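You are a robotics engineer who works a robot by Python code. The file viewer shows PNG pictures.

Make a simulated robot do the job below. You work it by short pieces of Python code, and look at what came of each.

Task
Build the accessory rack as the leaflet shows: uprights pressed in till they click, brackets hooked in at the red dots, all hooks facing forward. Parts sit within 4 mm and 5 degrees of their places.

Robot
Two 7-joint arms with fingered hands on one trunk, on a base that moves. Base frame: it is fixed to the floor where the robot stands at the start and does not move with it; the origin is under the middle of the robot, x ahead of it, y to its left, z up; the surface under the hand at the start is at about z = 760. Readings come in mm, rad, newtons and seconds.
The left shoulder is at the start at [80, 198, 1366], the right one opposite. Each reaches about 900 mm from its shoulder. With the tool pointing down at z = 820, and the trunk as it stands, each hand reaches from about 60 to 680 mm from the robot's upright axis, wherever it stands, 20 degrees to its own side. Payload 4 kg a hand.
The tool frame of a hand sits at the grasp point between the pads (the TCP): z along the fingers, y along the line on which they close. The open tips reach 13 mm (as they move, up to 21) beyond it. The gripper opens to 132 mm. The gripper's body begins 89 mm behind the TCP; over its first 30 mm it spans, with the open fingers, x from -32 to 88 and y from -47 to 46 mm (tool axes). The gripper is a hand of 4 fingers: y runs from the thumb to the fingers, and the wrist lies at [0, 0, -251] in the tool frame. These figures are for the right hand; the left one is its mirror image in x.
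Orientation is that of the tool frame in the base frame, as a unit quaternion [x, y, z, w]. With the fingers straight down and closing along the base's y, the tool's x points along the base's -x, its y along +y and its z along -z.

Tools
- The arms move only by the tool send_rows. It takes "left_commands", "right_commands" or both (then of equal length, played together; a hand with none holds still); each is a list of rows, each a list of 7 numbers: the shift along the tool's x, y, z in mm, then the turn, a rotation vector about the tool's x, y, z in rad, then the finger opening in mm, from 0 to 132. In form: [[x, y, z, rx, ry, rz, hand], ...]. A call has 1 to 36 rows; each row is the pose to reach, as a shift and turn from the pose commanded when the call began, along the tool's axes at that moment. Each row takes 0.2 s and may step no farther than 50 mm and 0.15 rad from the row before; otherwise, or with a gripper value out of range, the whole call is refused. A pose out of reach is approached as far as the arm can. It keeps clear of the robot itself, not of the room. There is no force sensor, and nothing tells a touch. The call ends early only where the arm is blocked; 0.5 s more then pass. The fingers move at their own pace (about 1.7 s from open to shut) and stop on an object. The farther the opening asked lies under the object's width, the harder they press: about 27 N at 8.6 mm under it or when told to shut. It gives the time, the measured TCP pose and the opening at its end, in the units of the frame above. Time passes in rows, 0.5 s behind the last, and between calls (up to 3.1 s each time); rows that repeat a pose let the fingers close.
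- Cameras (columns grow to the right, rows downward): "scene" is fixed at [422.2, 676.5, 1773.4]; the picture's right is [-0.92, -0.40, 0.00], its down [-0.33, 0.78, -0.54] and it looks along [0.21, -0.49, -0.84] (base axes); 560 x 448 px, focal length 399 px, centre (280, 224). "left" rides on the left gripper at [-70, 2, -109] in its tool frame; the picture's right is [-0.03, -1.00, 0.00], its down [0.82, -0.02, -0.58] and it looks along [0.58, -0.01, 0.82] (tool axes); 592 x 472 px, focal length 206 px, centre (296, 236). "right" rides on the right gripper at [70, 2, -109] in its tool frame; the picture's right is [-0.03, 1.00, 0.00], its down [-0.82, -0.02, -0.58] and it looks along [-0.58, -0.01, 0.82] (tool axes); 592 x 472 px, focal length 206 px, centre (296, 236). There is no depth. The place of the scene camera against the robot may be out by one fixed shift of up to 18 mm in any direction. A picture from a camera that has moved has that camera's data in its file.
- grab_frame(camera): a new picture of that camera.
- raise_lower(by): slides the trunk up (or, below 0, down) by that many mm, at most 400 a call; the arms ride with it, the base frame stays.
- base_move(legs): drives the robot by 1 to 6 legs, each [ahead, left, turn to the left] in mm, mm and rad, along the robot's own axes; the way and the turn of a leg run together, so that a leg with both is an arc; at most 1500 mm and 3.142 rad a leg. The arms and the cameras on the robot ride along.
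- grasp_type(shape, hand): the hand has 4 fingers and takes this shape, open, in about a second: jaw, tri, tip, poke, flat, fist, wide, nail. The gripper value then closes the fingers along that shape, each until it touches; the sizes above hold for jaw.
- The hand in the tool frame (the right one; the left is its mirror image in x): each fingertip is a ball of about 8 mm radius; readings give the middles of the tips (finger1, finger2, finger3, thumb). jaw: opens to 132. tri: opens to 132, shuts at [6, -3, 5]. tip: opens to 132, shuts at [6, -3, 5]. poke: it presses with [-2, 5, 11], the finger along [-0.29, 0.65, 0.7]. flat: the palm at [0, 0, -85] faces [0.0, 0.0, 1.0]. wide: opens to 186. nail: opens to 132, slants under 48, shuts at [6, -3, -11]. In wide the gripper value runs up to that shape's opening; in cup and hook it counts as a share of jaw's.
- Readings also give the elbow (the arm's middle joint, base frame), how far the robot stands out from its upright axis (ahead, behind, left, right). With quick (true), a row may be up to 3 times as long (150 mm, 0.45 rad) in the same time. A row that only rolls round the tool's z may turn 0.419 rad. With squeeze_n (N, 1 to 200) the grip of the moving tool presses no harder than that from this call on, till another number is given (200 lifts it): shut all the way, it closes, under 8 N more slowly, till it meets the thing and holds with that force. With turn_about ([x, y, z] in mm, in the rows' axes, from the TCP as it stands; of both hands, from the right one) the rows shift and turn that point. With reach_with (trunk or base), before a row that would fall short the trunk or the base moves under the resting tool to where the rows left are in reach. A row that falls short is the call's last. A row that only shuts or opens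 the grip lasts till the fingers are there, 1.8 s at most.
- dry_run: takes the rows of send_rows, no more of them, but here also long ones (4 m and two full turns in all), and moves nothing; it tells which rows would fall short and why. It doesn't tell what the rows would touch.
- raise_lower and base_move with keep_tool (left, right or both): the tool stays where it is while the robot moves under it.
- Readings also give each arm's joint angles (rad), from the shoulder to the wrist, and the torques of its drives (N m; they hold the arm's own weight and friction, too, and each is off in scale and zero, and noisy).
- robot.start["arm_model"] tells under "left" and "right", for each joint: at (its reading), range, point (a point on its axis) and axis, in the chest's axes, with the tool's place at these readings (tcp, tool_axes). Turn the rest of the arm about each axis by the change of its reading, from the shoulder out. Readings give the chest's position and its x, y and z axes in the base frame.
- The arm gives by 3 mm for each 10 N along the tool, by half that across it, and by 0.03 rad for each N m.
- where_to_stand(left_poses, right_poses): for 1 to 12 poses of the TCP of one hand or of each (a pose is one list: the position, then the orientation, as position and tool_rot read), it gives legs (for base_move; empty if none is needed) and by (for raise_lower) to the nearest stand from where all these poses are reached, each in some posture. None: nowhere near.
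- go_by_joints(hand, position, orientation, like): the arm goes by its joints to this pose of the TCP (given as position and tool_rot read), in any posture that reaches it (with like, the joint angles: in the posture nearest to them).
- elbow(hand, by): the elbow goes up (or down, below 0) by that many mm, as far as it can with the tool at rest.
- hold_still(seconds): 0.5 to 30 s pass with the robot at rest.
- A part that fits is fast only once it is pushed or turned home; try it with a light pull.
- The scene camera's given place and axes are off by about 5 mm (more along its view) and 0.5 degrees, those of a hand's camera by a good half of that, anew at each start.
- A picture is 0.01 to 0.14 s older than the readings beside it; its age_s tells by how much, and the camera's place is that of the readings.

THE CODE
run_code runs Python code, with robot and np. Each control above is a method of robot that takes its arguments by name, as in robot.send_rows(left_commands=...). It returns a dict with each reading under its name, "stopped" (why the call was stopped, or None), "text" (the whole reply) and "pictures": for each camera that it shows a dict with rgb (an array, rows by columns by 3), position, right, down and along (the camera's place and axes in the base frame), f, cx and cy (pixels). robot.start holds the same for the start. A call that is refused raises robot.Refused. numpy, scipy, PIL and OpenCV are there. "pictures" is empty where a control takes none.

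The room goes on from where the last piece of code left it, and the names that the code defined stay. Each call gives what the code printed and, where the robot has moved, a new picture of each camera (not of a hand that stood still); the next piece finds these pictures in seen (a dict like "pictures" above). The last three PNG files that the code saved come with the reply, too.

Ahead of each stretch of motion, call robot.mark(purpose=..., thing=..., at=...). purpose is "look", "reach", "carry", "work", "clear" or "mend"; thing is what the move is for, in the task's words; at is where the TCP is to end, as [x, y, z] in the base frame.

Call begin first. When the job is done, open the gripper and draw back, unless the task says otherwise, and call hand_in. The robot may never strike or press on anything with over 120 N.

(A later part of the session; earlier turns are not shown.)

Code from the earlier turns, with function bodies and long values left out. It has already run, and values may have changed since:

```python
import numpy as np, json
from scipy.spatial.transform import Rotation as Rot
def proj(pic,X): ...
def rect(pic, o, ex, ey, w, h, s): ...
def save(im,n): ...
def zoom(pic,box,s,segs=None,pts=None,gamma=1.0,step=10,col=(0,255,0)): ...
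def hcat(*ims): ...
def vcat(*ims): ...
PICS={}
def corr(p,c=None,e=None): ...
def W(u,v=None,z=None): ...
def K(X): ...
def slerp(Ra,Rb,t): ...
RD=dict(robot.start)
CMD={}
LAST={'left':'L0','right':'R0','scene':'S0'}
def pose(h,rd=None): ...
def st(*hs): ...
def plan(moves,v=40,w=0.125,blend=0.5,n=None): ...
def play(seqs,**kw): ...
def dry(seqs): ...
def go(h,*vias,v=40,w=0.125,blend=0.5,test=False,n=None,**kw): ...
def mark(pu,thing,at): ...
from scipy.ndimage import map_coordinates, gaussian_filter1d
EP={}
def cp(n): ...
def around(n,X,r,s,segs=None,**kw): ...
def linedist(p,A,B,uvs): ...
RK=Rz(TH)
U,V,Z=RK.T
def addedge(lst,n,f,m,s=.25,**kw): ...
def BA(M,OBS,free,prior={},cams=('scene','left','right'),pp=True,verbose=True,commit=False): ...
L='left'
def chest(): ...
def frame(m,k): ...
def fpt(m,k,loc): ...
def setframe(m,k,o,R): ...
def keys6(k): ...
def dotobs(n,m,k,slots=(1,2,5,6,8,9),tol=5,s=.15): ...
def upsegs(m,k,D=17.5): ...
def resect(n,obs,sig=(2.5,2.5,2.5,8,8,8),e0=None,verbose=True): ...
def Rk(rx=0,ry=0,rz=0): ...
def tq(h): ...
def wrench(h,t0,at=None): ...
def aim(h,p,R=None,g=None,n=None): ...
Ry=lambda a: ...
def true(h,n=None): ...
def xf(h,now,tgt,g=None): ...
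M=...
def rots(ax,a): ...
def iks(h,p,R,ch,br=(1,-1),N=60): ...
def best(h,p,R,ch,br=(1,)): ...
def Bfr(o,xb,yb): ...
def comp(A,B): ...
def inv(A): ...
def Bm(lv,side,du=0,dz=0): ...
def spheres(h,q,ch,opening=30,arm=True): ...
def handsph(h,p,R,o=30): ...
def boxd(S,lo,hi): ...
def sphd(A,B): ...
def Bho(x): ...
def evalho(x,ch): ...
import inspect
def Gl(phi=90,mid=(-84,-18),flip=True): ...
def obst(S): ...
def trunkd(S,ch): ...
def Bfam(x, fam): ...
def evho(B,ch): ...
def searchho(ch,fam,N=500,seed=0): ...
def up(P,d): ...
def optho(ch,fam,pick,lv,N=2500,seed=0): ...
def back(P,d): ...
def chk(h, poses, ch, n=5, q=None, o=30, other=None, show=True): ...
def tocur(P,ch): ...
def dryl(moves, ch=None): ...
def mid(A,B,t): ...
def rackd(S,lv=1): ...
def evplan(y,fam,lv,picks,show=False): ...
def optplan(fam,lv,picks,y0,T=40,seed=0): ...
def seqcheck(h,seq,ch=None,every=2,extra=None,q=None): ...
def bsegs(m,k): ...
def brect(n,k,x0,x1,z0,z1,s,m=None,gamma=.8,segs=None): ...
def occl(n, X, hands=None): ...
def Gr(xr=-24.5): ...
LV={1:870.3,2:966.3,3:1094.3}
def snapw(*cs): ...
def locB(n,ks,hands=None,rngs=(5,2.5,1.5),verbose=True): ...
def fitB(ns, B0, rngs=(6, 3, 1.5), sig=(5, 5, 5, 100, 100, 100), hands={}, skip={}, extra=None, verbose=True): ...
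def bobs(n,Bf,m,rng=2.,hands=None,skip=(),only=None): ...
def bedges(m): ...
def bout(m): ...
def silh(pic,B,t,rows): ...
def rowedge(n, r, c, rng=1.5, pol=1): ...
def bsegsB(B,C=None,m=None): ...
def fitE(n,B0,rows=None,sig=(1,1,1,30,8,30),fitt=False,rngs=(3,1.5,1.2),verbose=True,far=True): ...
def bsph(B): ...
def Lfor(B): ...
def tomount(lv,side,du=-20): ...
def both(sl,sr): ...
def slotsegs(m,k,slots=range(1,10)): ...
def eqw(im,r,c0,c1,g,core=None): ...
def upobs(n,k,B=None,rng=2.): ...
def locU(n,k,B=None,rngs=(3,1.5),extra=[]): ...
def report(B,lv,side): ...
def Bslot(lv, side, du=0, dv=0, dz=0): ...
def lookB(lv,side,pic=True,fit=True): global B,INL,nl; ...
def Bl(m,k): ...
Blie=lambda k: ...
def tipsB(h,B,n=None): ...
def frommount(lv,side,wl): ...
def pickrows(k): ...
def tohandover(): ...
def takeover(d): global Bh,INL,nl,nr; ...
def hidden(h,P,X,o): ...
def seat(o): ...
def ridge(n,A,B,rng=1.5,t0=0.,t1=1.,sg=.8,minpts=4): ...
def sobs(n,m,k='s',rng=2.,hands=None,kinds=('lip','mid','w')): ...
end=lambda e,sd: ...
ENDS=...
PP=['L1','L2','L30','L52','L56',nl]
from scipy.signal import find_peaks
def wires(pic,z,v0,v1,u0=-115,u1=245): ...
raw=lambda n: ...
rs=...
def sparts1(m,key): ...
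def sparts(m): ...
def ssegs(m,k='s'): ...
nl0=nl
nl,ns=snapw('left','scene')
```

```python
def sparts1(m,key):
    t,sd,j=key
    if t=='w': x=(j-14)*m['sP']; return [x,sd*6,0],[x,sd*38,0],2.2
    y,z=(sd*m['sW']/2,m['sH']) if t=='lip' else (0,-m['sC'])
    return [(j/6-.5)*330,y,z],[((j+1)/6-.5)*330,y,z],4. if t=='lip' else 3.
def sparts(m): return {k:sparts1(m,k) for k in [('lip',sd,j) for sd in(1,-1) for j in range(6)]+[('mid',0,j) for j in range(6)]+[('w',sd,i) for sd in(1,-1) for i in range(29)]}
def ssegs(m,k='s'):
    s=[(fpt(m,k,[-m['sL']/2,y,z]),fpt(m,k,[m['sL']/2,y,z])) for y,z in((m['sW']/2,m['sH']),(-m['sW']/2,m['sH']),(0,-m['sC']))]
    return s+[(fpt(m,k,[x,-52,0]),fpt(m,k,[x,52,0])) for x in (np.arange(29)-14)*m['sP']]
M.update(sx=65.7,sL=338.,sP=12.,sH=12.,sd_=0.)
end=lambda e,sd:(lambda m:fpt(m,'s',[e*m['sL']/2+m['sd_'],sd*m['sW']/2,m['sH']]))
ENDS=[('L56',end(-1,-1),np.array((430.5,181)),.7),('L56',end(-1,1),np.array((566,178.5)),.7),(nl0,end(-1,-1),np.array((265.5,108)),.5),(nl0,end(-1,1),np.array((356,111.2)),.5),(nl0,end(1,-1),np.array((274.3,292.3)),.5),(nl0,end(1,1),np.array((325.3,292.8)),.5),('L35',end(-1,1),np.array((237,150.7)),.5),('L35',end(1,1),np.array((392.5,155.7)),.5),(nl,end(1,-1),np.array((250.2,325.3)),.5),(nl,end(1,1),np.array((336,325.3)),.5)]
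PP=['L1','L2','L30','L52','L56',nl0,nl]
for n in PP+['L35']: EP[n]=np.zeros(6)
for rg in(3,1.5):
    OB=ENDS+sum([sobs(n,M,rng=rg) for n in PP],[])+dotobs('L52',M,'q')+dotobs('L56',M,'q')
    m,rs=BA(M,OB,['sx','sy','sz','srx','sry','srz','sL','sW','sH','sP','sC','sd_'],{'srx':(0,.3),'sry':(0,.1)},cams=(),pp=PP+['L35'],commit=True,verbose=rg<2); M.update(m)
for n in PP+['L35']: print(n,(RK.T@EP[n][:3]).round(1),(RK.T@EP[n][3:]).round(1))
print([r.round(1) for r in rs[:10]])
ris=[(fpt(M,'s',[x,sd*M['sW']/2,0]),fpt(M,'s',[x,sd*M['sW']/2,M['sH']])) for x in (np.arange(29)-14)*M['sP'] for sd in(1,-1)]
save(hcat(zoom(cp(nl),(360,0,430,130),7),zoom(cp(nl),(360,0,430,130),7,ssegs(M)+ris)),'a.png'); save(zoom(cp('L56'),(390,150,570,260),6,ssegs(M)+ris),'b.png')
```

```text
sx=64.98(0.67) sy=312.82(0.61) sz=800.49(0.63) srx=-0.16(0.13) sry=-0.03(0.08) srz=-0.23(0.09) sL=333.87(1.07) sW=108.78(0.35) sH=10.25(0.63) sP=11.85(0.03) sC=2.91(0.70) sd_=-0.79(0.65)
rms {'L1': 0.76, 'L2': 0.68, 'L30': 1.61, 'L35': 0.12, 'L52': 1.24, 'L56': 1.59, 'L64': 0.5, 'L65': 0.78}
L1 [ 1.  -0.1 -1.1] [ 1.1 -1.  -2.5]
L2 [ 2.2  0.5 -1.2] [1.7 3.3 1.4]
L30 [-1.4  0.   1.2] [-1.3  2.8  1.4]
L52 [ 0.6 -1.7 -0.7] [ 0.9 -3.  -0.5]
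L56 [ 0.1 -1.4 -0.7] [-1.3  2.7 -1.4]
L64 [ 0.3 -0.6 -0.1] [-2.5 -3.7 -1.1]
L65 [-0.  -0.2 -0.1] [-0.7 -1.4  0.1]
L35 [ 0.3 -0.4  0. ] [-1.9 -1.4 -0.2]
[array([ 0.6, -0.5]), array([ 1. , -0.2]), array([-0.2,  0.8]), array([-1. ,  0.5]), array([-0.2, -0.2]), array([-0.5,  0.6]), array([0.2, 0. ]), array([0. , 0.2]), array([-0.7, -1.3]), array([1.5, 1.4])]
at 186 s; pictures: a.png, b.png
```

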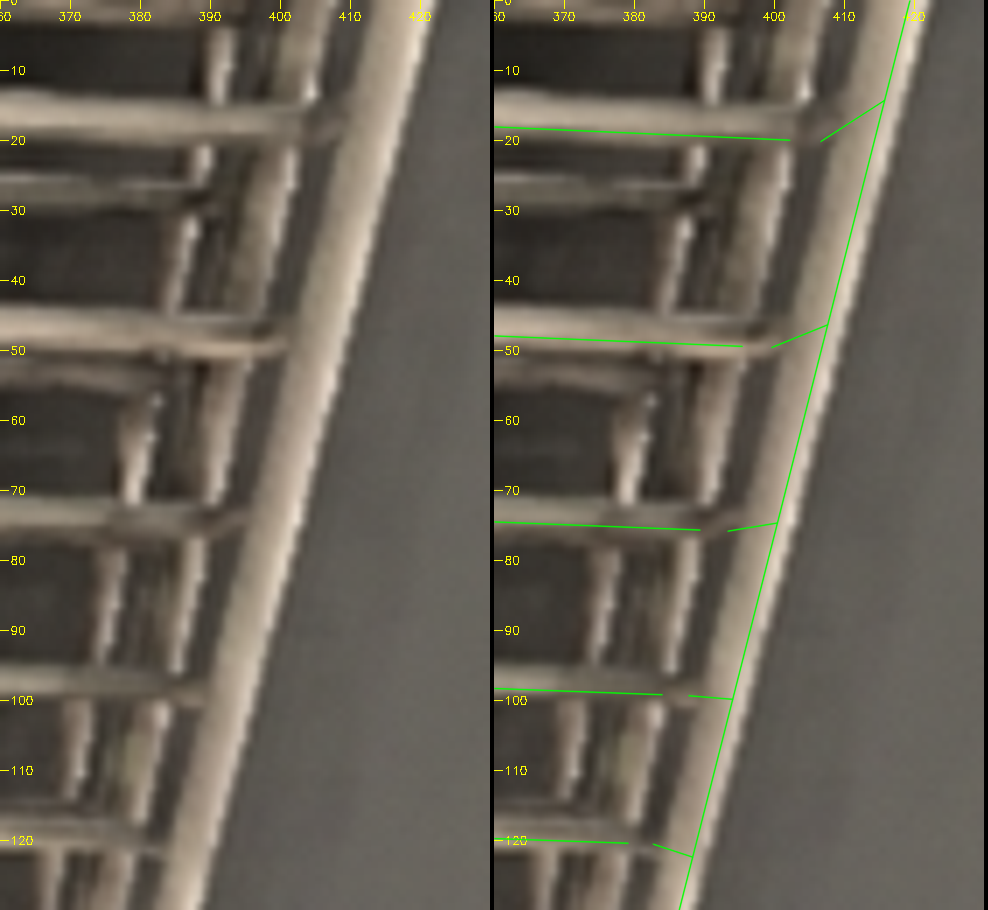

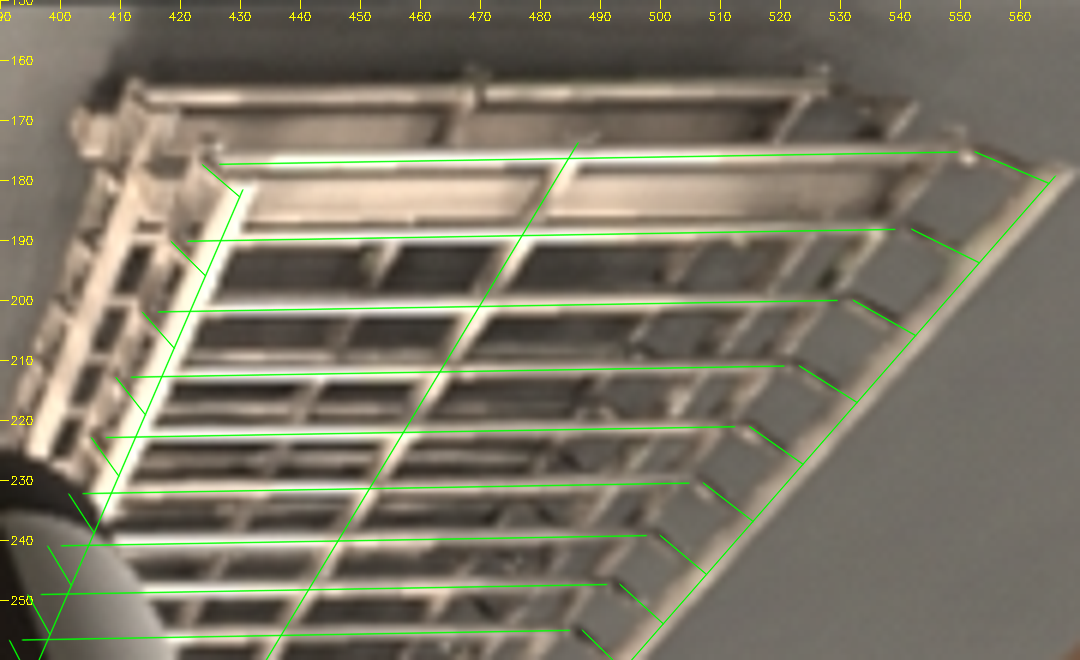

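```python
p,R=pose(L); wp=p-R[:,2]*251.3
def circ(c,r,a,b,n=24): return [(c+r*(a*np.cos(t)+b*np.sin(t)),c+r*(a*np.cos(t+2*np.pi/n)+b*np.sin(t+2*np.pi/n))) for t in np.arange(n)*2*np.pi/n]
def sil(n,c,r):
    d=c-cp(n)['position']; a=np.cross(d,Z); a/=np.linalg.norm(a); b=np.cross(d,a); b/=np.linalg.norm(b); return circ(c,r,a,b)
im1=around(ns,wp,45,8,sil(ns,wp,40)+sil(ns,wp,55)+[(wp,p)])
p2=PICS['L64']['tcp']; wp2=p2-PICS['L64']['R'][:,2]*251.3; n2='S%d'%(int(ns[1:])-1)
save(hcat(im1,around(n2,wp2,55,7,sil(n2,wp2,40)+sil(n2,wp2,55)+[(wp2,p2)])),'a.png')
def Sfr(u,v,z,yaw,tilt=0): return W(u,v,z),Rot.from_rotvec(V*np.radians(tilt)).as_matrix()@Rk(0,0,yaw)
GS=(np.array([0,0,7.5]),Rk().T@Ry(180))
SP=np.array([[x,y,z,2.5] for x in np.linspace(-166,166,29) for y in(-54.4,54.4) for z in(10,-2.5)]+[[x,y,-8.5,2.5] for x in(-160,160) for y in np.linspace(-54,54,10)]+[[x,y,0,2.5] for x in(-166,166) for y in np.linspace(-54,54,10)])
def ssph(S): return np.c_[S[0]+SP[:,:3]@S[1].T,SP[:,3]]
def shelfpath(lv,z0):
    zt=LV[lv]-.8+4.5
    return [Sfr(62,313,z0+35,0),Sfr(0,314,zt+28,10),Sfr(-90,275,zt+34,48),Sfr(-118,170,zt+32,82),Sfr(-112,50,zt+29,90),Sfr(-73,0,zt+17,90,-2.5)]
def shelfcheck(seq,IN,lv):
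    for i,(p,R,g) in enumerate(seq):
        S=ssph(comp((p,R),IN)); q,m=best(L,p,R,chest()); A=spheres(L,q,chest(),113) if q is not None else S
        ups=lambda S:min(boxd(S,[-7,sd*150-12.5,760],[11,sd*150+12.5,1122]) for sd in(1,-1))
        br=min(min(boxd(S,[-133,sd*150-2,812],[-7,sd*150+2,LV[lv]]),boxd(S,[-133,sd*150-2,812],[-127,sd*150+2,LV[lv]+7])) for sd in(1,-1))
        print(i+1,K(p).round(),None if q is None else q.round(2),'m %.2f shelf-upright %.0f shelf-bracket %.0f hand-upright %.0f arm-bar %.0f'%(m,ups(S),br,ups(A),boxd(A,[-10,-166,1116],[14,166,1122])))
S0=frame(M,'s'); gp=comp(S0,GS); c0=CMD[L]; CMD[L]=gp
s=plan({L:[comp(S,GS) for S in shelfpath(1,800.5)]},v=35,w=.11); CMD[L]=c0; shelfcheck(s[L],inv(GS),1)
```

```text
1 [ 64. 313. 821.] [0.33 0.31 0.36 0.99 2.46 2.03 0.56] m 0.40 shelf-upright 94 shelf-bracket 104 hand-upright 70 arm-bar 77
2 [ 57. 313. 846.] [0.34 0.37 0.18 1.23 2.35 2.22 0.46] m 0.51 shelf-upright 93 shelf-bracket 102 hand-upright 71 arm-bar 75
3 [ 35. 313. 872.] [0.35 0.16 0.5  1.17 2.28 2.32 0.44] m 0.54 shelf-upright 91 shelf-bracket 92 hand-upright 75 arm-bar 74
4 [ 13. 313. 894.] [ 0.37 -0.06  0.9   1.    2.28  2.32  0.49] m 0.54 shelf-upright 89 shelf-bracket 81 hand-upright 73 arm-bar 79
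5 [ -6. 310. 907.] [ 0.38 -0.2   1.1   0.94  2.28  2.32  0.57] m 0.54 shelf-upright 86 shelf-bracket 70 hand-upright 70 arm-bar 85
6 [-21. 305. 911.] [ 0.38 -0.31  1.21  0.94  2.28  2.32  0.67] m 0.45 shelf-upright 82 shelf-bracket 55 hand-upright 65 arm-bar 86
7 [-36. 299. 912.] [ 0.38 -0.32  1.1   1.12  2.2   2.44  0.69] m 0.42 shelf-upright 79 shelf-bracket 40 hand-upright 61 arm-bar 83
8 [-50. 292. 913.] [ 0.38 -0.4   1.15  1.15  2.2   2.44  0.8 ] m 0.42 shelf-upright 77 shelf-bracket 32 hand-upright 59 arm-bar 81
9 [-64. 285. 914.] [ 0.37 -0.48  1.2   1.18  2.2   2.44  0.91] m 0.42 shelf-upright 75 shelf-bracket 26 hand-upright 58 arm-bar 80
10 [-76. 276. 914.] [ 0.36 -0.55  1.23  1.22  2.2   2.44  1.03] m 0.42 shelf-upright 73 shelf-bracket 25 hand-upright 55 arm-bar 77
11 [-86. 264. 915.] [ 0.34 -0.62  1.25  1.26  2.2   2.44  1.16] m 0.41 shelf-upright 69 shelf-bracket 27 hand-upright 51 arm-bar 74
12 [-95. 250. 915.] [ 0.31 -0.67  1.26  1.3   2.2   2.44  1.3 ] m 0.39 shelf-upright 65 shelf-bracket 32 hand-upright 46 arm-bar 69
13 [-101.  233.  915.] [ 0.26 -0.72  1.27  1.35  2.2   2.44  1.45] m 0.39 shelf-upright 60 shelf-bracket 32 hand-upright 41 arm-bar 63
14 [-106.  214.  914.] [ 0.2  -0.75  1.27  1.38  2.2   2.44  1.61] m 0.39 shelf-upright 55 shelf-bracket 32 hand-upright 37 arm-bar 58
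15 [-111.  195.  914.] [ 0.14 -0.78  1.26  1.42  2.2   2.44  1.78] m 0.37 shelf-upright 52 shelf-bracket 31 hand-upright 37 arm-bar 56
16 [-114.  172.  913.] [ 0.07 -0.8   1.26  1.44  2.2   2.44  1.94] m 0.35 shelf-upright 50 shelf-bracket 31 hand-upright 32 arm-bar 55
17 [-116.  145.  913.] [-0.03 -0.81  1.25  1.45  2.2   2.44  2.11] m 0.35 shelf-upright 49 shelf-bracket 30 hand-upright 32 arm-bar 56
18 [-115.  114.  912.] [-0.14 -0.79  1.24  1.44  2.2   2.44  2.27] m 0.36 shelf-upright 47 shelf-bracket 29 hand-upright 33 arm-bar 55
19 [-114.   80.  911.] [-0.25 -0.76  1.24  1.41  2.2   2.44  2.42] m 0.40 shelf-upright 47 shelf-bracket 28 hand-upright 48 arm-bar 53
20 [-106.   49.  909.] [-0.34 -0.69  1.22  1.37  2.21  2.43  2.55] m 0.44 shelf-upright 42 shelf-bracket 27 hand-upright 69 arm-bar 47
21 [-90.  21. 904.] [-0.41 -0.57  1.15  1.32  2.23  2.39  2.64] m 0.36 shelf-upright 25 shelf-bracket 10 hand-upright 90 arm-bar 34
22 [-77.   5. 900.] [-0.44 -0.39  0.9   1.45  2.15  2.49  2.6 ] m 0.37 shelf-upright 13 shelf-bracket 3 hand-upright 79 arm-bar 25
23 [-73.  -0. 898.] [-0.45 -0.36  0.88  1.44  2.15  2.48  2.62] m 0.38 shelf-upright 9 shelf-bracket 6 hand-upright 73 arm-bar 21
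at 186 s; pictures: a.png
```

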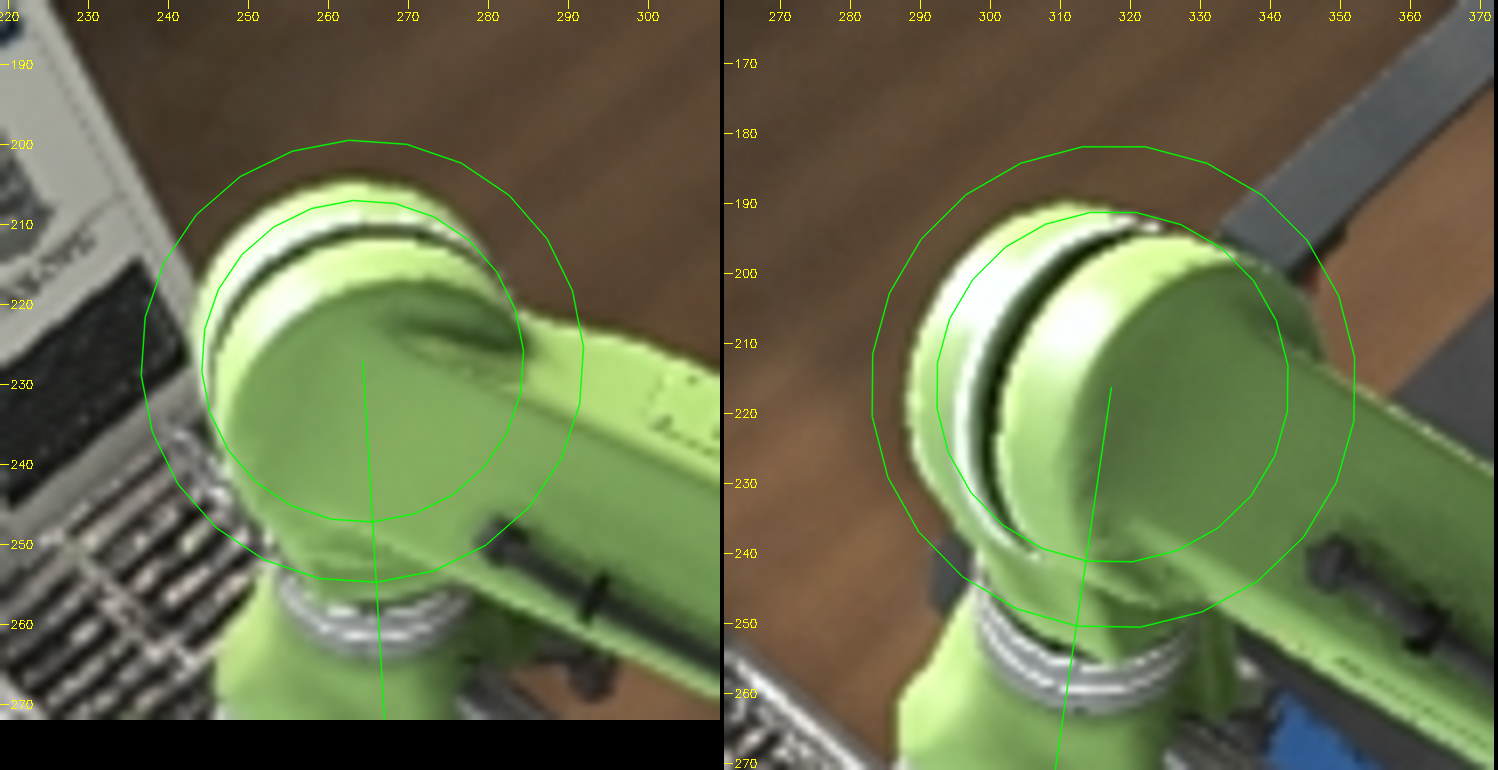

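```python
gp=comp(frame(M,'s'),GS); p,R,_=aim(L,*gp); a=CMD[L]
play({L:[(a[0]+(p-a[0])*t,slerp(a[1],R,t),132) for t in(.15,.45,.75,.93,1)]+[(p,R,0)]*5},squeeze_n=20); st(L); print(RD['left_fingertips'])
nl,ns=snapw('left','scene')
def fitS(ns_,k='s',rngs=(3,1.5),sig=(2,2,2,.5,.5,1),hands={},kinds=('lip','mid','w')):
    m=dict(M); pr={key:(M[key],s) for key,s in zip(keys6(k),sig)}
    for rg in rngs:
        ob=sum([sobs(n,m,k,rg,hands.get(n),kinds) for n in ns_],[]); m,rs=BA(m,ob,keys6(k),pr,cams=(),pp=None,verbose=rg==rngs[-1])
    for key in keys6(k): M[key]=m[key]
    print(len(ob)); return frame(M,k)
print(keys6('s')); S=fitS([nl]); INS=comp(inv(true(L)),S); print(inv(INS)[0])
save(zoom(cp(nl),(130,0,470,350),3,ssegs(M)),'a.png')
```

```text
left at [ 63.17 314.37 807.3 ] -cmd [-0.42  0.15 -0.77] rot-cmd [0.08 0.11 0.16] w 106.7 q [0.34 0.25 0.54 0.77 2.53 1.9  0.62]
[[-18.0, 61.9, 5.6], [18.1, 62.3, 6.2], [17.2, -60.2, 5.9], [-18.5, -59.7, 6.1]]
['sx', 'sy', 'sz', 'srx', 'sry', 'srz']
sx=64.11(0.05) sy=313.46(0.12) sz=800.76(0.11) srx=-0.05(0.16) sry=0.07(0.06) srz=-0.33(0.09)
rms {'L66': 0.69}
52
[0.13 0.24 6.35]
at 190 s; pictures: scene, left, a.png
```

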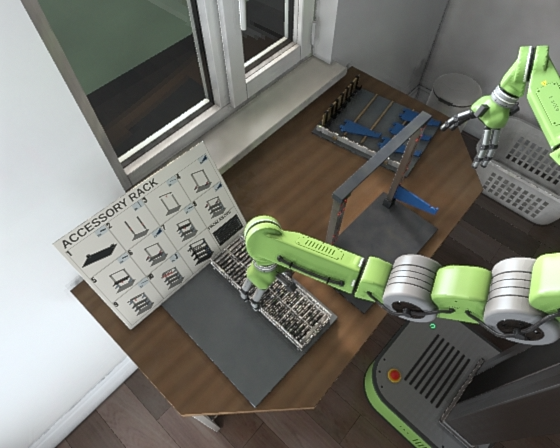

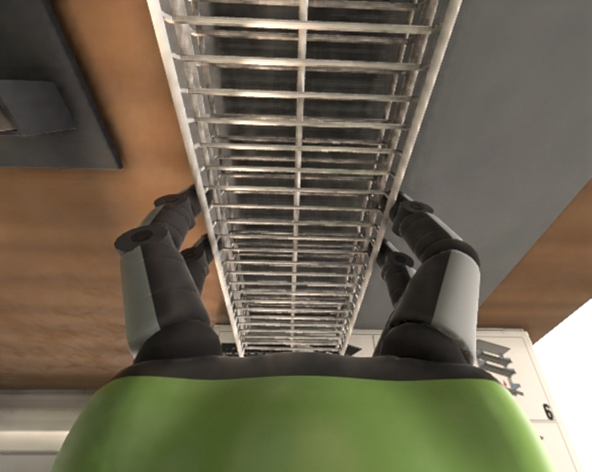

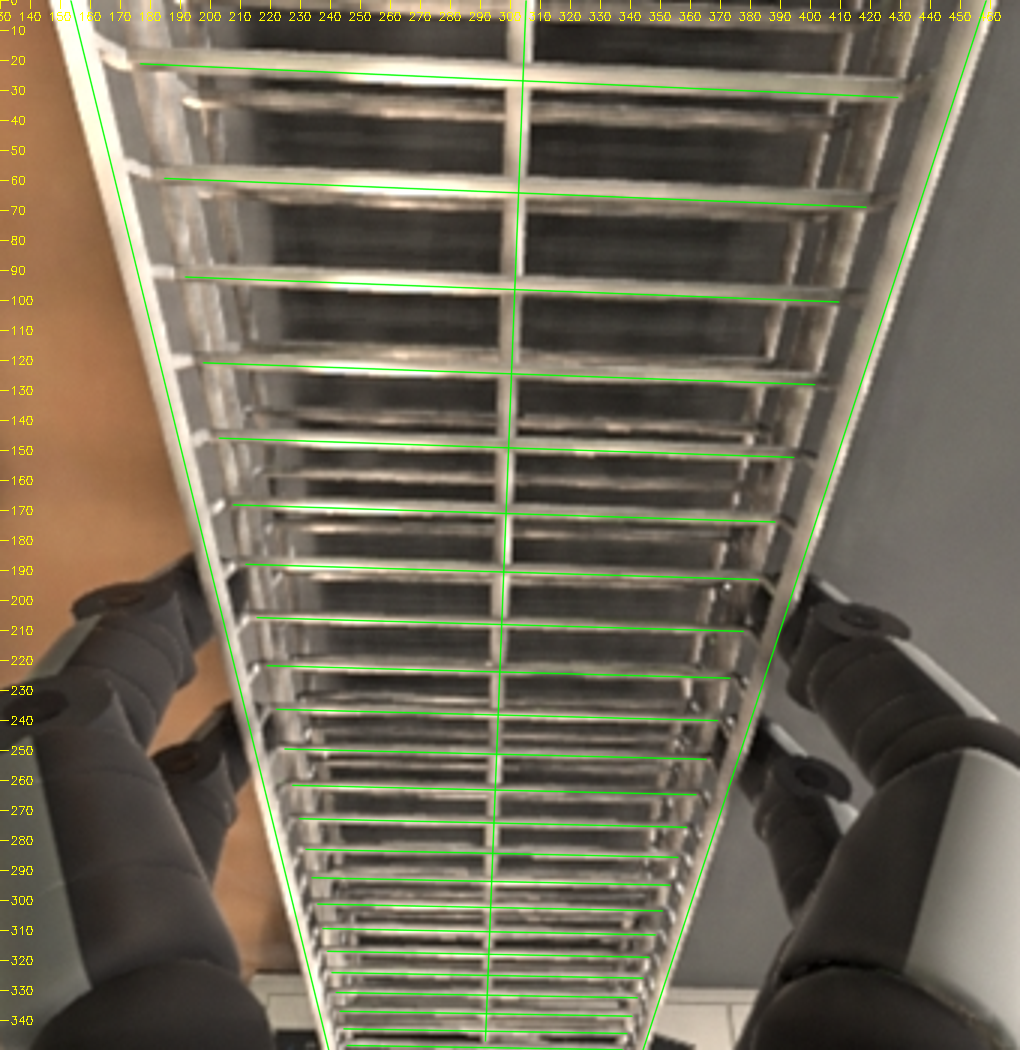

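```python
mark('carry','shelf',W(-67,0,881))
a=CMD[L]; play({L:[(a[0]+RK@[-d*.05,0,d],a[1],0) for d in(3,10,22,34)]}); st(L)
nl,ns=snapw('left','scene'); setframe(M,'s',*comp(true(L),INS)); S=fitS([nl]); INS=comp(inv(true(L)),S); print(inv(INS)[0])
save(zoom(cp(nl),(130,0,470,350),2,ssegs(M)),'a.png')
def shelfpath(lv):
    zt=LV[lv]-.8+4.5
    return [Sfr(0,314,zt+28,10),Sfr(-90,275,zt+34,48),Sfr(-118,170,zt+34,82),Sfr(-108,50,zt+32,90),Sfr(-71,0,zt+20,90,-1.5)]
s=plan({L:[comp(S,inv(INS)) for S in shelfpath(1)]},v=35,w=.11); dry(s); shelfcheck(s[L][-8:],INS,1)
```

```text
left at [ 62.6  314.17 844.2 ] -cmd [ 0.71 -0.06  2.13] rot-cmd [ 0.1  -0.01  0.16] w 106.6 q [0.34 0.19 0.65 0.82 2.46 2.04 0.54]
sx=63.19(0.05) sy=313.90(0.13) sz=837.64(0.11) srx=0.12(0.16) sry=-0.36(0.06) srz=-0.16(0.09)
rms {'L67': 0.64}
51
[0.1  0.23 6.48]
22 rows: every row is in reach
left fingertips at the last pose, as now bent (base frame): [[433.0, 36.0, 897.0], [446.0, 70.0, 896.0], [331.0, 112.0, 893.0], [319.0, 78.0, 893.0]]
1 [-114.  172.  914.] [ 0.07 -0.81  1.26  1.44  2.21  2.44  1.94] m 0.35 shelf-upright 50 shelf-bracket 33 hand-upright 32 arm-bar 56
2 [-115.  146.  914.] [-0.02 -0.81  1.26  1.45  2.21  2.44  2.1 ] m 0.34 shelf-upright 48 shelf-bracket 32 hand-upright 31 arm-bar 56
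3 [-114.  115.  914.] [-0.13 -0.8   1.26  1.44  2.22  2.43  2.26] m 0.36 shelf-upright 46 shelf-bracket 32 hand-upright 31 arm-bar 55
4 [-111.   81.  913.] [-0.24 -0.76  1.25  1.4   2.22  2.43  2.42] m 0.39 shelf-upright 44 shelf-bracket 31 hand-upright 46 arm-bar 52
5 [-103.   49.  911.] [-0.33 -0.69  1.23  1.35  2.22  2.42  2.55] m 0.42 shelf-upright 38 shelf-bracket 29 hand-upright 67 arm-bar 45
6 [-87.  21. 906.] [-0.4  -0.57  1.17  1.3   2.23  2.4   2.63] m 0.37 shelf-upright 23 shelf-bracket 13 hand-upright 88 arm-bar 31
7 [-75.   5. 902.] [-0.43 -0.38  0.92  1.42  2.15  2.51  2.58] m 0.36 shelf-upright 11 shelf-bracket 6 hand-upright 77 arm-bar 20
8 [-71.   0. 900.] [-0.44 -0.35  0.89  1.42  2.15  2.5   2.6 ] m 0.36 shelf-upright 7 shelf-bracket 8 hand-upright 71 arm-bar 17
at 191 s; pictures: scene, left, a.png
```

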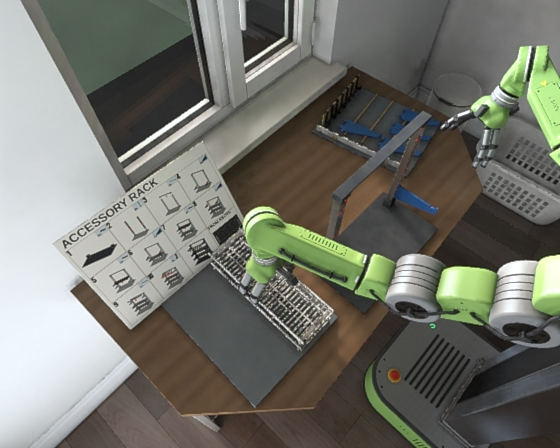

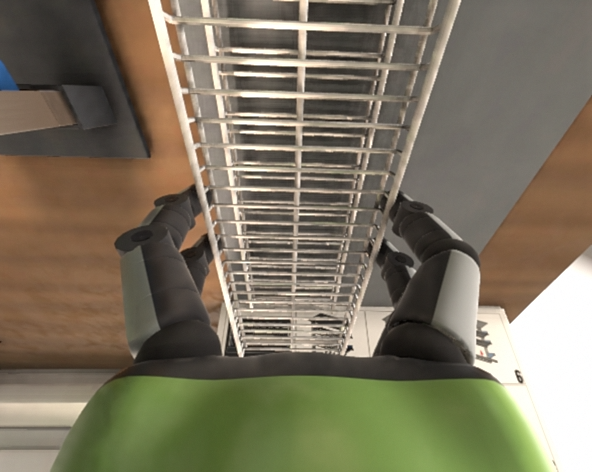

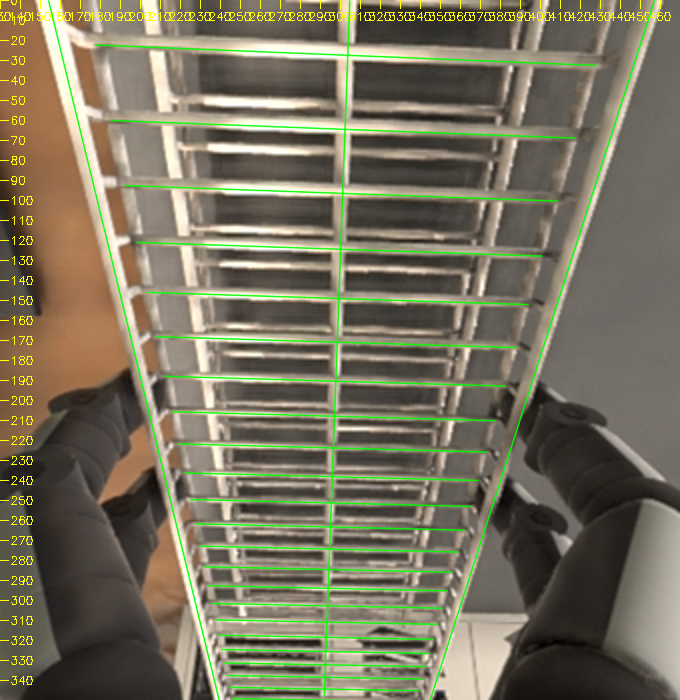

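```python
play(s); st(L)
nl,nr,ns=snapw('left','right','scene'); setframe(M,'s',*comp(true(L),INS)); print([round(M[k],2) for k in keys6('s')])
def racksegs(lvs=(1,),C=None): return sum([bsegsB(Bslot(lv,sd,-.3,0,-7.5),C) for sd in(1,-1) for lv in lvs],[])+upsegs(M,'r')+upsegs(M,'q')
def sout(m,k='s'):
    s=ssegs(m,k); return s[:4]+s[-1:]+[(fpt(m,k,[x,-54,-10.5]),fpt(m,k,[x,54,-10.5])) for x in(-164,-156,156,164)]
save(hcat(zoom(cp(nr),(280,220,420,340),5),zoom(cp(nr),(280,220,420,340),5,racksegs()+sout(M))),'a.png')
save(zoom(cp(nl),(130,150,470,355),3,racksegs()+sout(M)),'b.png')
save(hcat(around(ns,W(-67,150,880),40,8),around(ns,W(-67,150,880),40,8,racksegs()+sout(M))),'c.png')
```

```text
left at [-71.22   0.75 900.2 ] -cmd [ 0.18  0.65 -0.27] rot-cmd [-0.13 -0.02 -0.07] w 106.6 q [-0.43 -0.15  0.49  1.71  1.98  2.71  2.42]
[np.float64(-71.25), np.float64(0.75), np.float64(893.07), np.float64(-1.35), np.float64(-1.02), np.float64(89.91)]
at 197 s; pictures: scene, left, a.png, b.png, c.png
```

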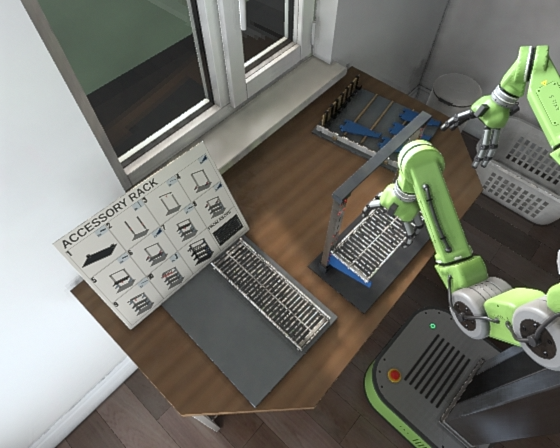

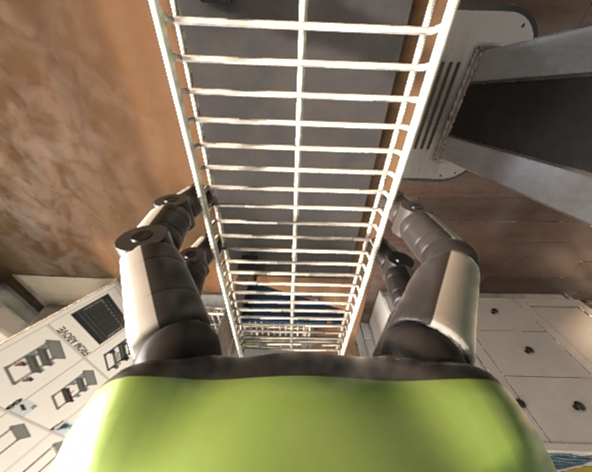

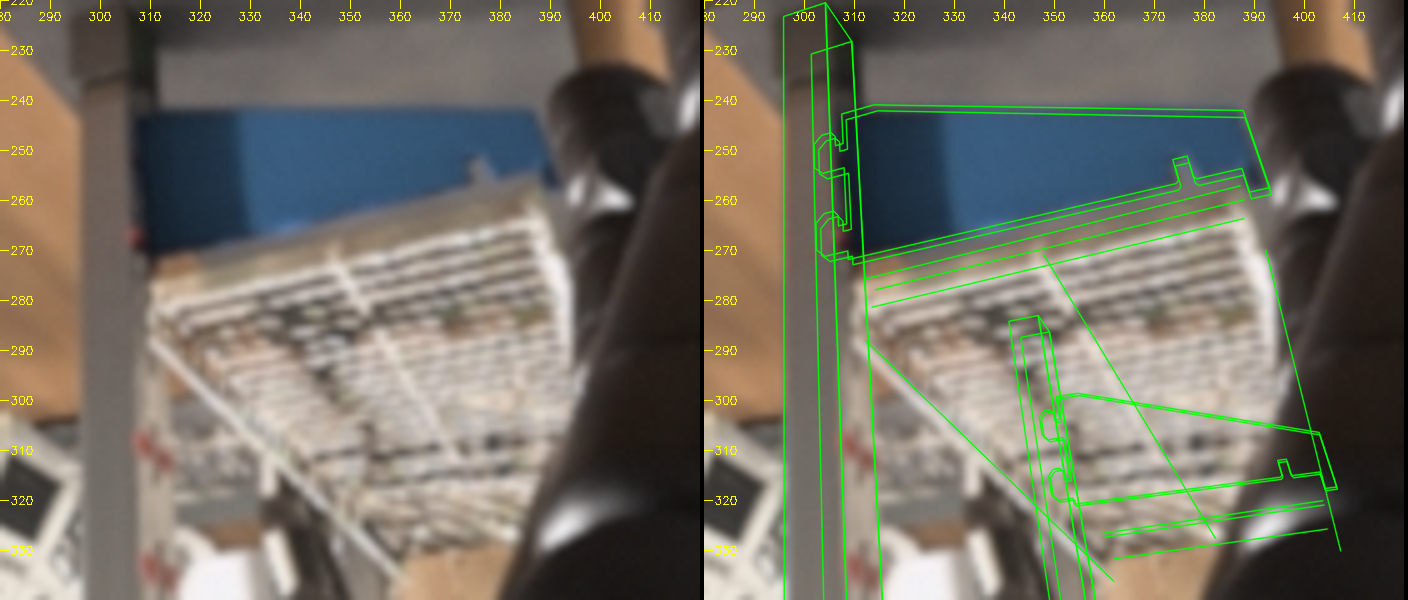

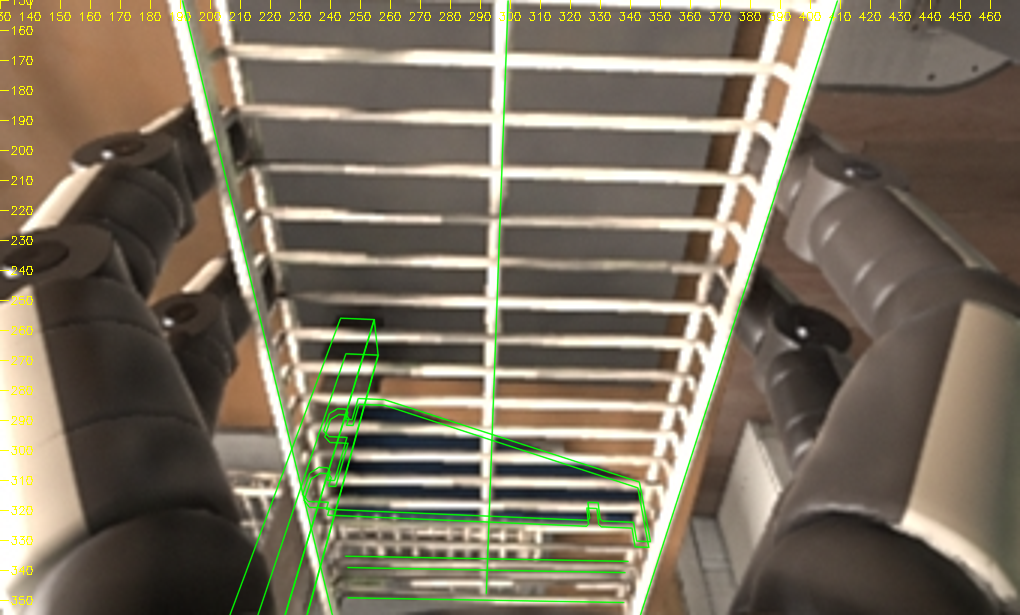

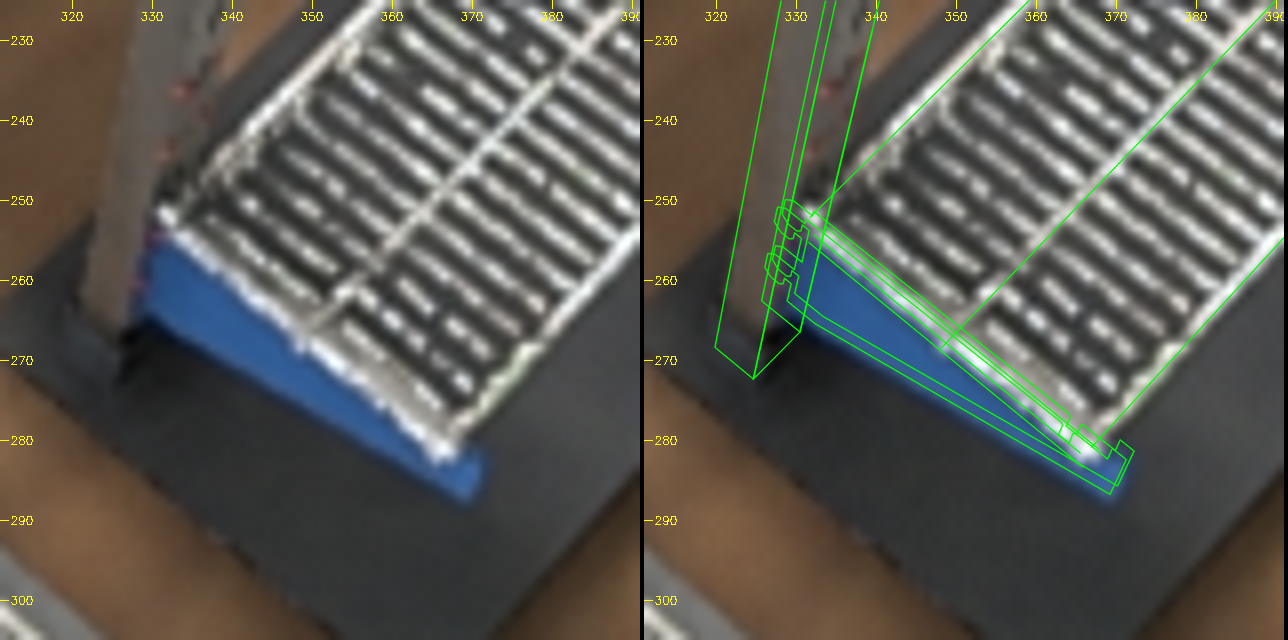

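```python
def rackobs(n,lvs=(1,),rng=2.,hands=None,plate=True,zmax=340):
    ob=[]; c=cp(n); H=345 if n[0]!='S' else 440
    def vis(X): q=proj(c,X); return 4<q[0]<c['rgb'].shape[1]-4 and 4<q[1]<H and (X-c['position'])@c['along']>20 and not occl(n,X,hands)
    for k in('r','q'):
        F=frame(M,k); cl=F[1].T@(c['position']-F[0]); cs=[(x,y) for x in(0,18) for y in(12.5,-12.5)]
        an=[np.angle(complex(x-cl[0],y-cl[1])/complex(9-cl[0],-cl[1])) for x,y in cs]
        for x,y in(cs[int(np.argmin(an))],cs[int(np.argmax(an))]):
            for z0 in range(36,zmax-30,30):
                f=lambda m,k=k,x=x,y=y,z0=z0:(fpt(m,k,[x,y,z0]),fpt(m,k,[x,y,z0+26])); A,B_=f(M)
                if vis(A) and vis(B_): addedge(ob,n,f,M,s=.5,rng=rng)
    if plate:
        P=[W(-157,180,767.3),W(-157,-180,767.3),W(40,-180,767.3),W(40,180,767.3)]
        for a,b in zip(P,P[1:]+P[:1]):
            out=np.cross(b-a,Z); out=out*np.sign(out@(a-W(-58,0,767)))
            if out@(c['position']-a)>0: continue
            for t in np.arange(0,1,.25):
                A,B_=a+(b-a)*(t+.02),a+(b-a)*(t+.23)
                if vis(A) and vis(B_): addedge(ob,n,lambda m,A=A,B_=B_:(A,B_),M,s=.7,rng=rng)
    for lv in lvs:
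        for sd in(1,-1): ob+=[(a,f,e,s*1.5) for a,f,e,s in bobs(n,lambda m,lv=lv,sd=sd:Bslot(lv,sd,-.3,0,-7.7),M,rng,hands,only=('low1','low2','low3','tip'))]
    return ob
def locR(n,rngs=(3,1.5),**kw):
    for rg in rngs: ob=rackobs(n,rng=rg,**kw); r=resect(n,ob,sig=(1.5,1.5,1.5,3,3,3),verbose=rg==rngs[-1])
    return ob
locR('R27'); EP[nr]=EP['R27'].copy()
S=fitS([nl],rngs=(4,2,1.5),sig=(1,2,1,1,1,1)); INS=comp(inv(true(L)),S); print(inv(INS)[0]); print(K(S[0]),np.degrees(Rot.from_matrix(S[1]@Rk(0,0,90).T).as_rotvec()@RK))
locR(nl,lvs=()); S=comp(true(L),INS); setframe(M,'s',*S); print(K(S[0]),np.degrees(Rot.from_matrix(S[1]@Rk(0,0,90).T).as_rotvec()@RK))
save(hcat(zoom(cp(nr),(290,225,410,340),6),zoom(cp(nr),(290,225,410,340),6,racksegs()+sout(M))),'a.png')
save(zoom(cp(nl),(200,240,400,355),6,racksegs()+sout(M)),'b.png')
```

```text
R27 shift [-0.82 -1.12 -0.35] rot [ 0.65  1.8  -3.1 ] sd [0.83 0.66 0.95 1.64 1.93 1.34] rms 1.11 n 32
sx=-69.98(0.12) sy=0.71(0.05) sz=892.58(0.11) srx=-1.38(0.14) sry=-1.40(0.14) srz=89.80(0.08)
rms {'L68': 0.49}
53
[0.16 1.45 7.  ]
[-69.98   0.71 892.58] [ 0.01 -1.77 -0.19]
L68 shift [ 0.12  3.38 -0.86] rot [3.45 0.85 1.02] sd [0.77 0.89 0.62 2.18 2.29 1.8 ] rms 0.70 n 15
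[-70.04   4.5  891.97] [ 0.21 -1.72 -0.14]
at 197 s; pictures: a.png, b.png
```

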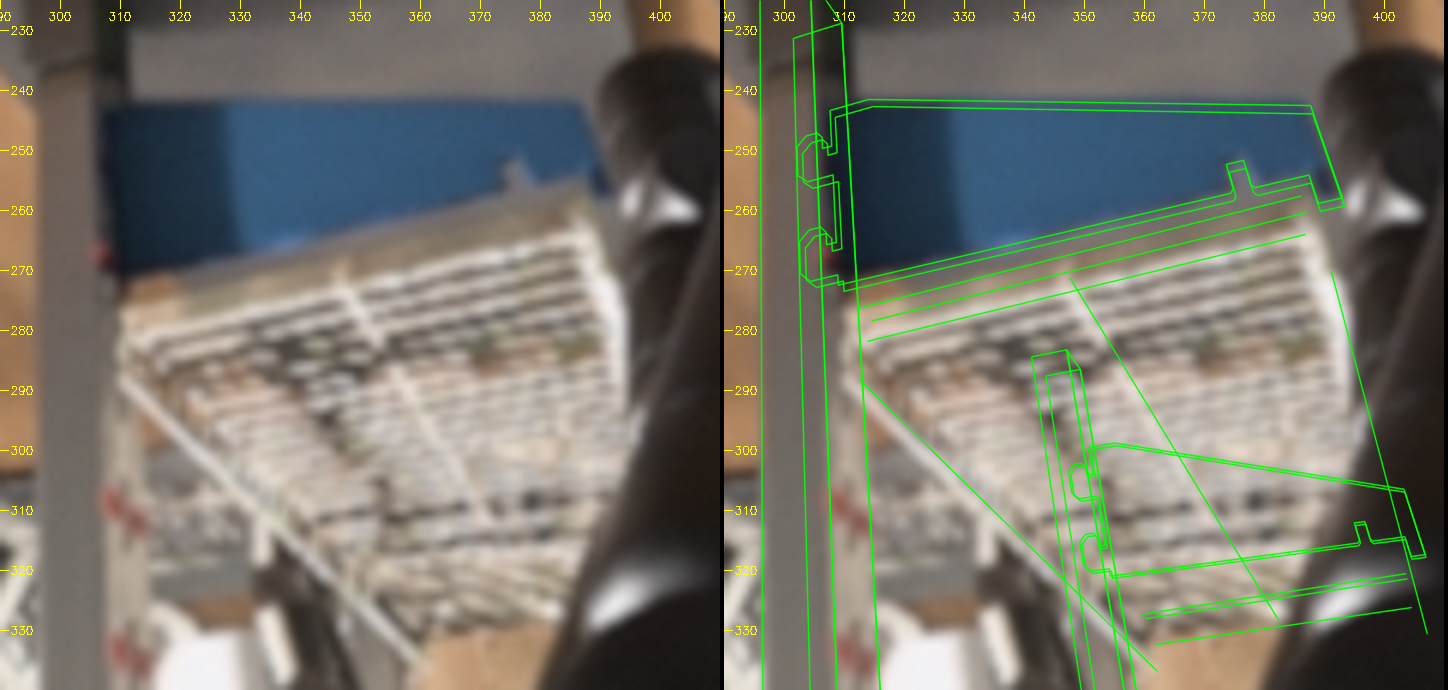

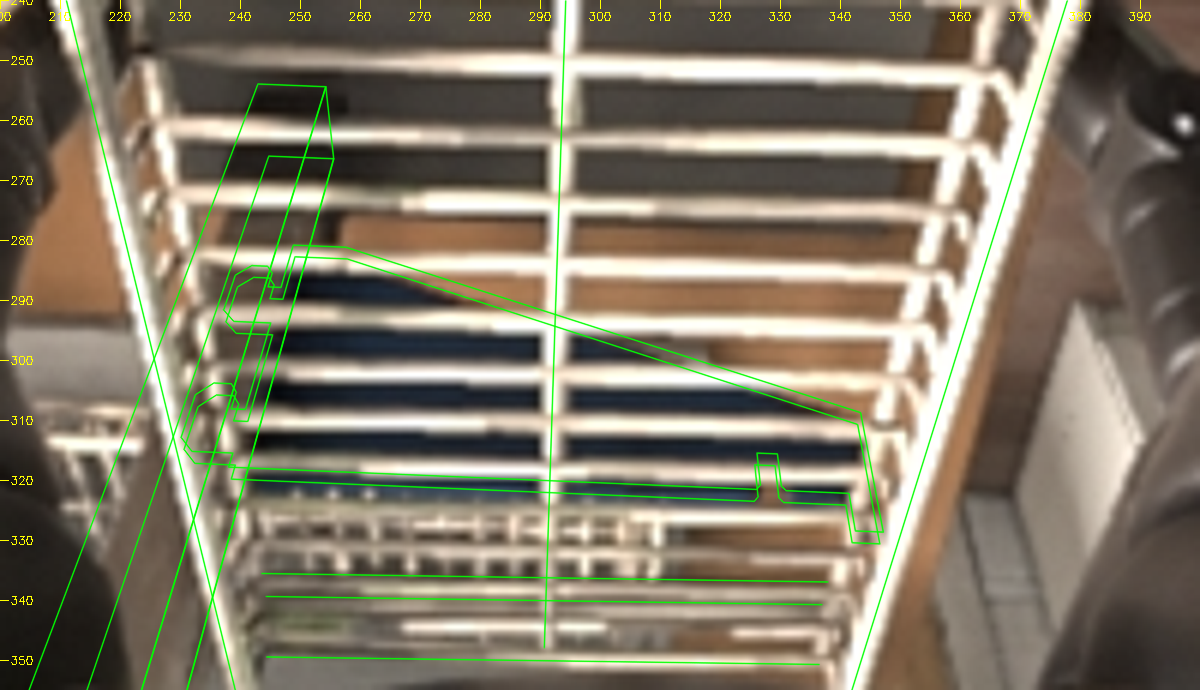

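```python
EP[nl]=np.zeros(6); S=comp(true(L),INS); setframe(M,'s',*S)
def srep(S): print('shelf',K(S[0]).round(2),'rot uvz',np.degrees(Rot.from_matrix(S[1]@Rk(0,0,90).T).as_rotvec()@RK).round(2))
def sobsR(n,m,rng=3):
    ob=[]; c=cp(n)
    for a,b in(([-160,-54.4,10.25],[-110,-54.4,10.25]),([-110,-54.4,10.25],[-50,-54.4,10.25]),([-160,0,-2.9],[-100,0,-2.9]),([-166,-45,0],[-166,-6,0]),([-166,6,0],[-166,45,0]),([-162,54.4,10.25],[-110,54.4,10.25])):
        f=lambda m,a=a,b=b:(fpt(m,'s',a),fpt(m,'s',b)); e=ridge(n,*f(m),rng=rng,sg=1.)
        if e is not None and not occl(n,f(m)[0]) and not occl(n,f(m)[1]): ob.append((n,f,e,.4)); print(a,(linedist(c,*f(m),e)).round(1))
    return ob
ob=sobsR(nr,M); srep(S)
m,rs=BA(M,ob,keys6('s'),{k:(M[k],s) for k,s in zip(keys6('s'),(2,2,1.5,.15,.15,.15))},cams=(),pp=None); srep(frame(m,'s'))
save(hcat(zoom(cp(nr),(295,245,405,340),7,racksegs()+sout(M)),zoom(cp(nr),(295,245,405,340),7,racksegs()+sout(m))),'a.png')
```

```text
[-160, -54.4, 10.25] [0.9 1. ]
[-110, -54.4, 10.25] [0.9 1.3]
[-160, 0, -2.9] [1.  0.8]
[-166, -45, 0] [-0.1  0.2]
[-166, 6, 0] [0.4 0.7]
shelf [-69.98   0.71 892.58] rot uvz [ 0.01 -1.77 -0.19]
sx=-68.63(0.61) sy=0.30(1.41) sz=893.35(0.75) srx=-1.35(0.15) sry=-1.38(0.15) srz=89.77(0.14)
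rms {'R28': 0.56}
shelf [-68.63   0.3  893.35] rot uvz [ 0.02 -1.74 -0.22]
at 197 s; pictures: a.png
```

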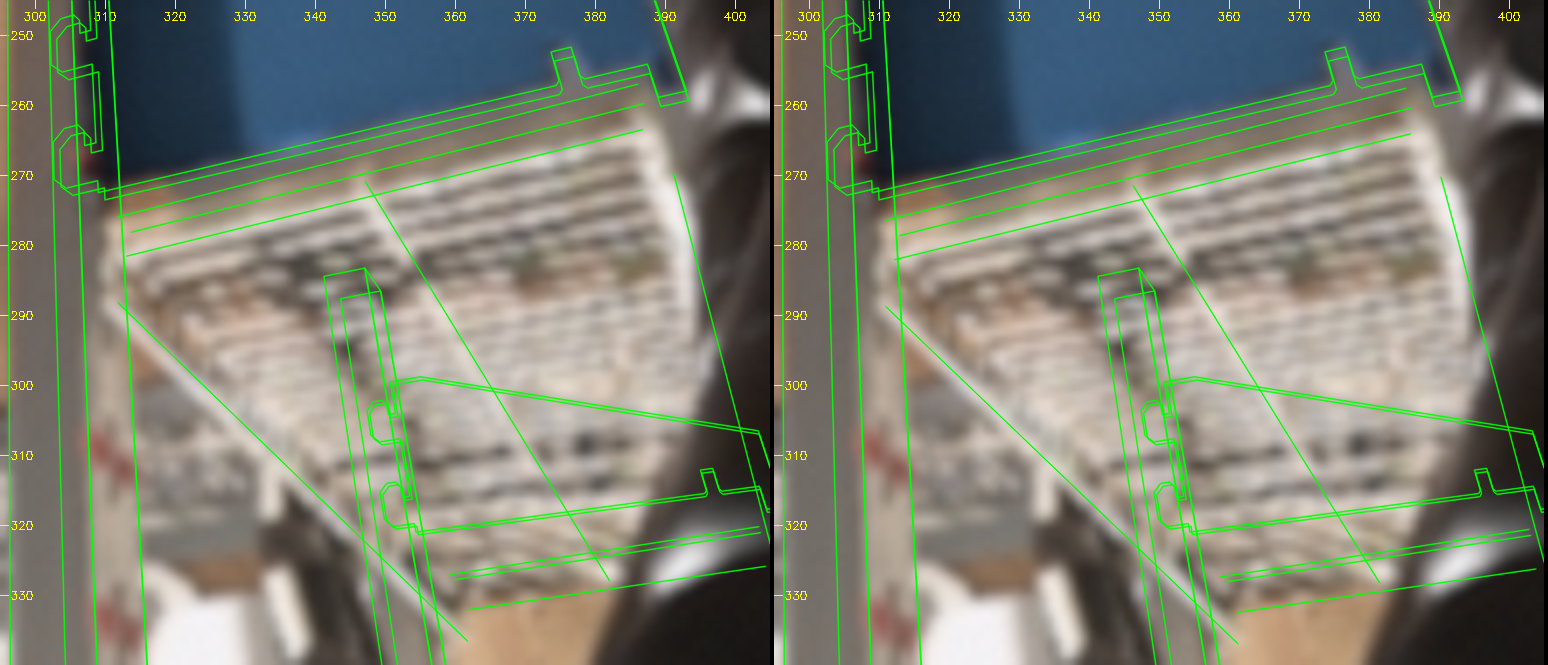

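```python
S=(W(-69.2,.5,893),S[1]); t0=tq(L)
go(L,xf(L,S,Sfr(-67.5,.35,873.3,90,-.4)),n=6); st(L); print(wrench(L,t0))
nl,nr,ns=snapw('left','right','scene'); EP[nr]=EP['R27'].copy(); setframe(M,'s',*comp(true(L),INS)); S=fitS([nl],rngs=(3,1.5),sig=(1,2,1,1,1,1)); srep(S); print(inv(comp(inv(true(L)),S))[0])
ob=sobsR(nr,M)
save(hcat(zoom(cp(nr),(295,235,405,330),7),zoom(cp(nr),(295,235,405,330),7,racksegs()+sout(M))),'a.png')
save(zoom(cp(nl),(200,260,400,355),6,racksegs()+sout(M)),'b.png')
```

```text
left at [-69.69   0.35 881.2 ] -cmd [-0.14  0.41  0.37] rot-cmd [-0.09 -0.15 -0.27] w 106.6 q [-0.43 -0.1   0.4   1.7   2.06  2.63  2.48]
(array([-0.46, -0.15,  2.5 ]), array([ 0.33,  0.26, -0.03]))
sx=-68.00(0.12) sy=-0.22(0.05) sz=874.57(0.11) srx=-0.38(0.14) sry=-0.52(0.14) srz=89.88(0.08)
rms {'L69': 0.5}
52
shelf [-68.    -0.22 874.57] rot uvz [ 0.09 -0.57 -0.12]
[0.17 1.52 7.05]
[-160, -54.4, 10.25] [0.1 0.4]
[-110, -54.4, 10.25] [0.6 0.5]
[-160, 0, -2.9] [0.6 0.3]
[-166, -45, 0] [-0.4 -0.1]
[-166, 6, 0] [0.1 0.3]
[-162, 54.4, 10.25] [0.6 0.8]
at 198 s; pictures: scene, left, a.png, b.png
```

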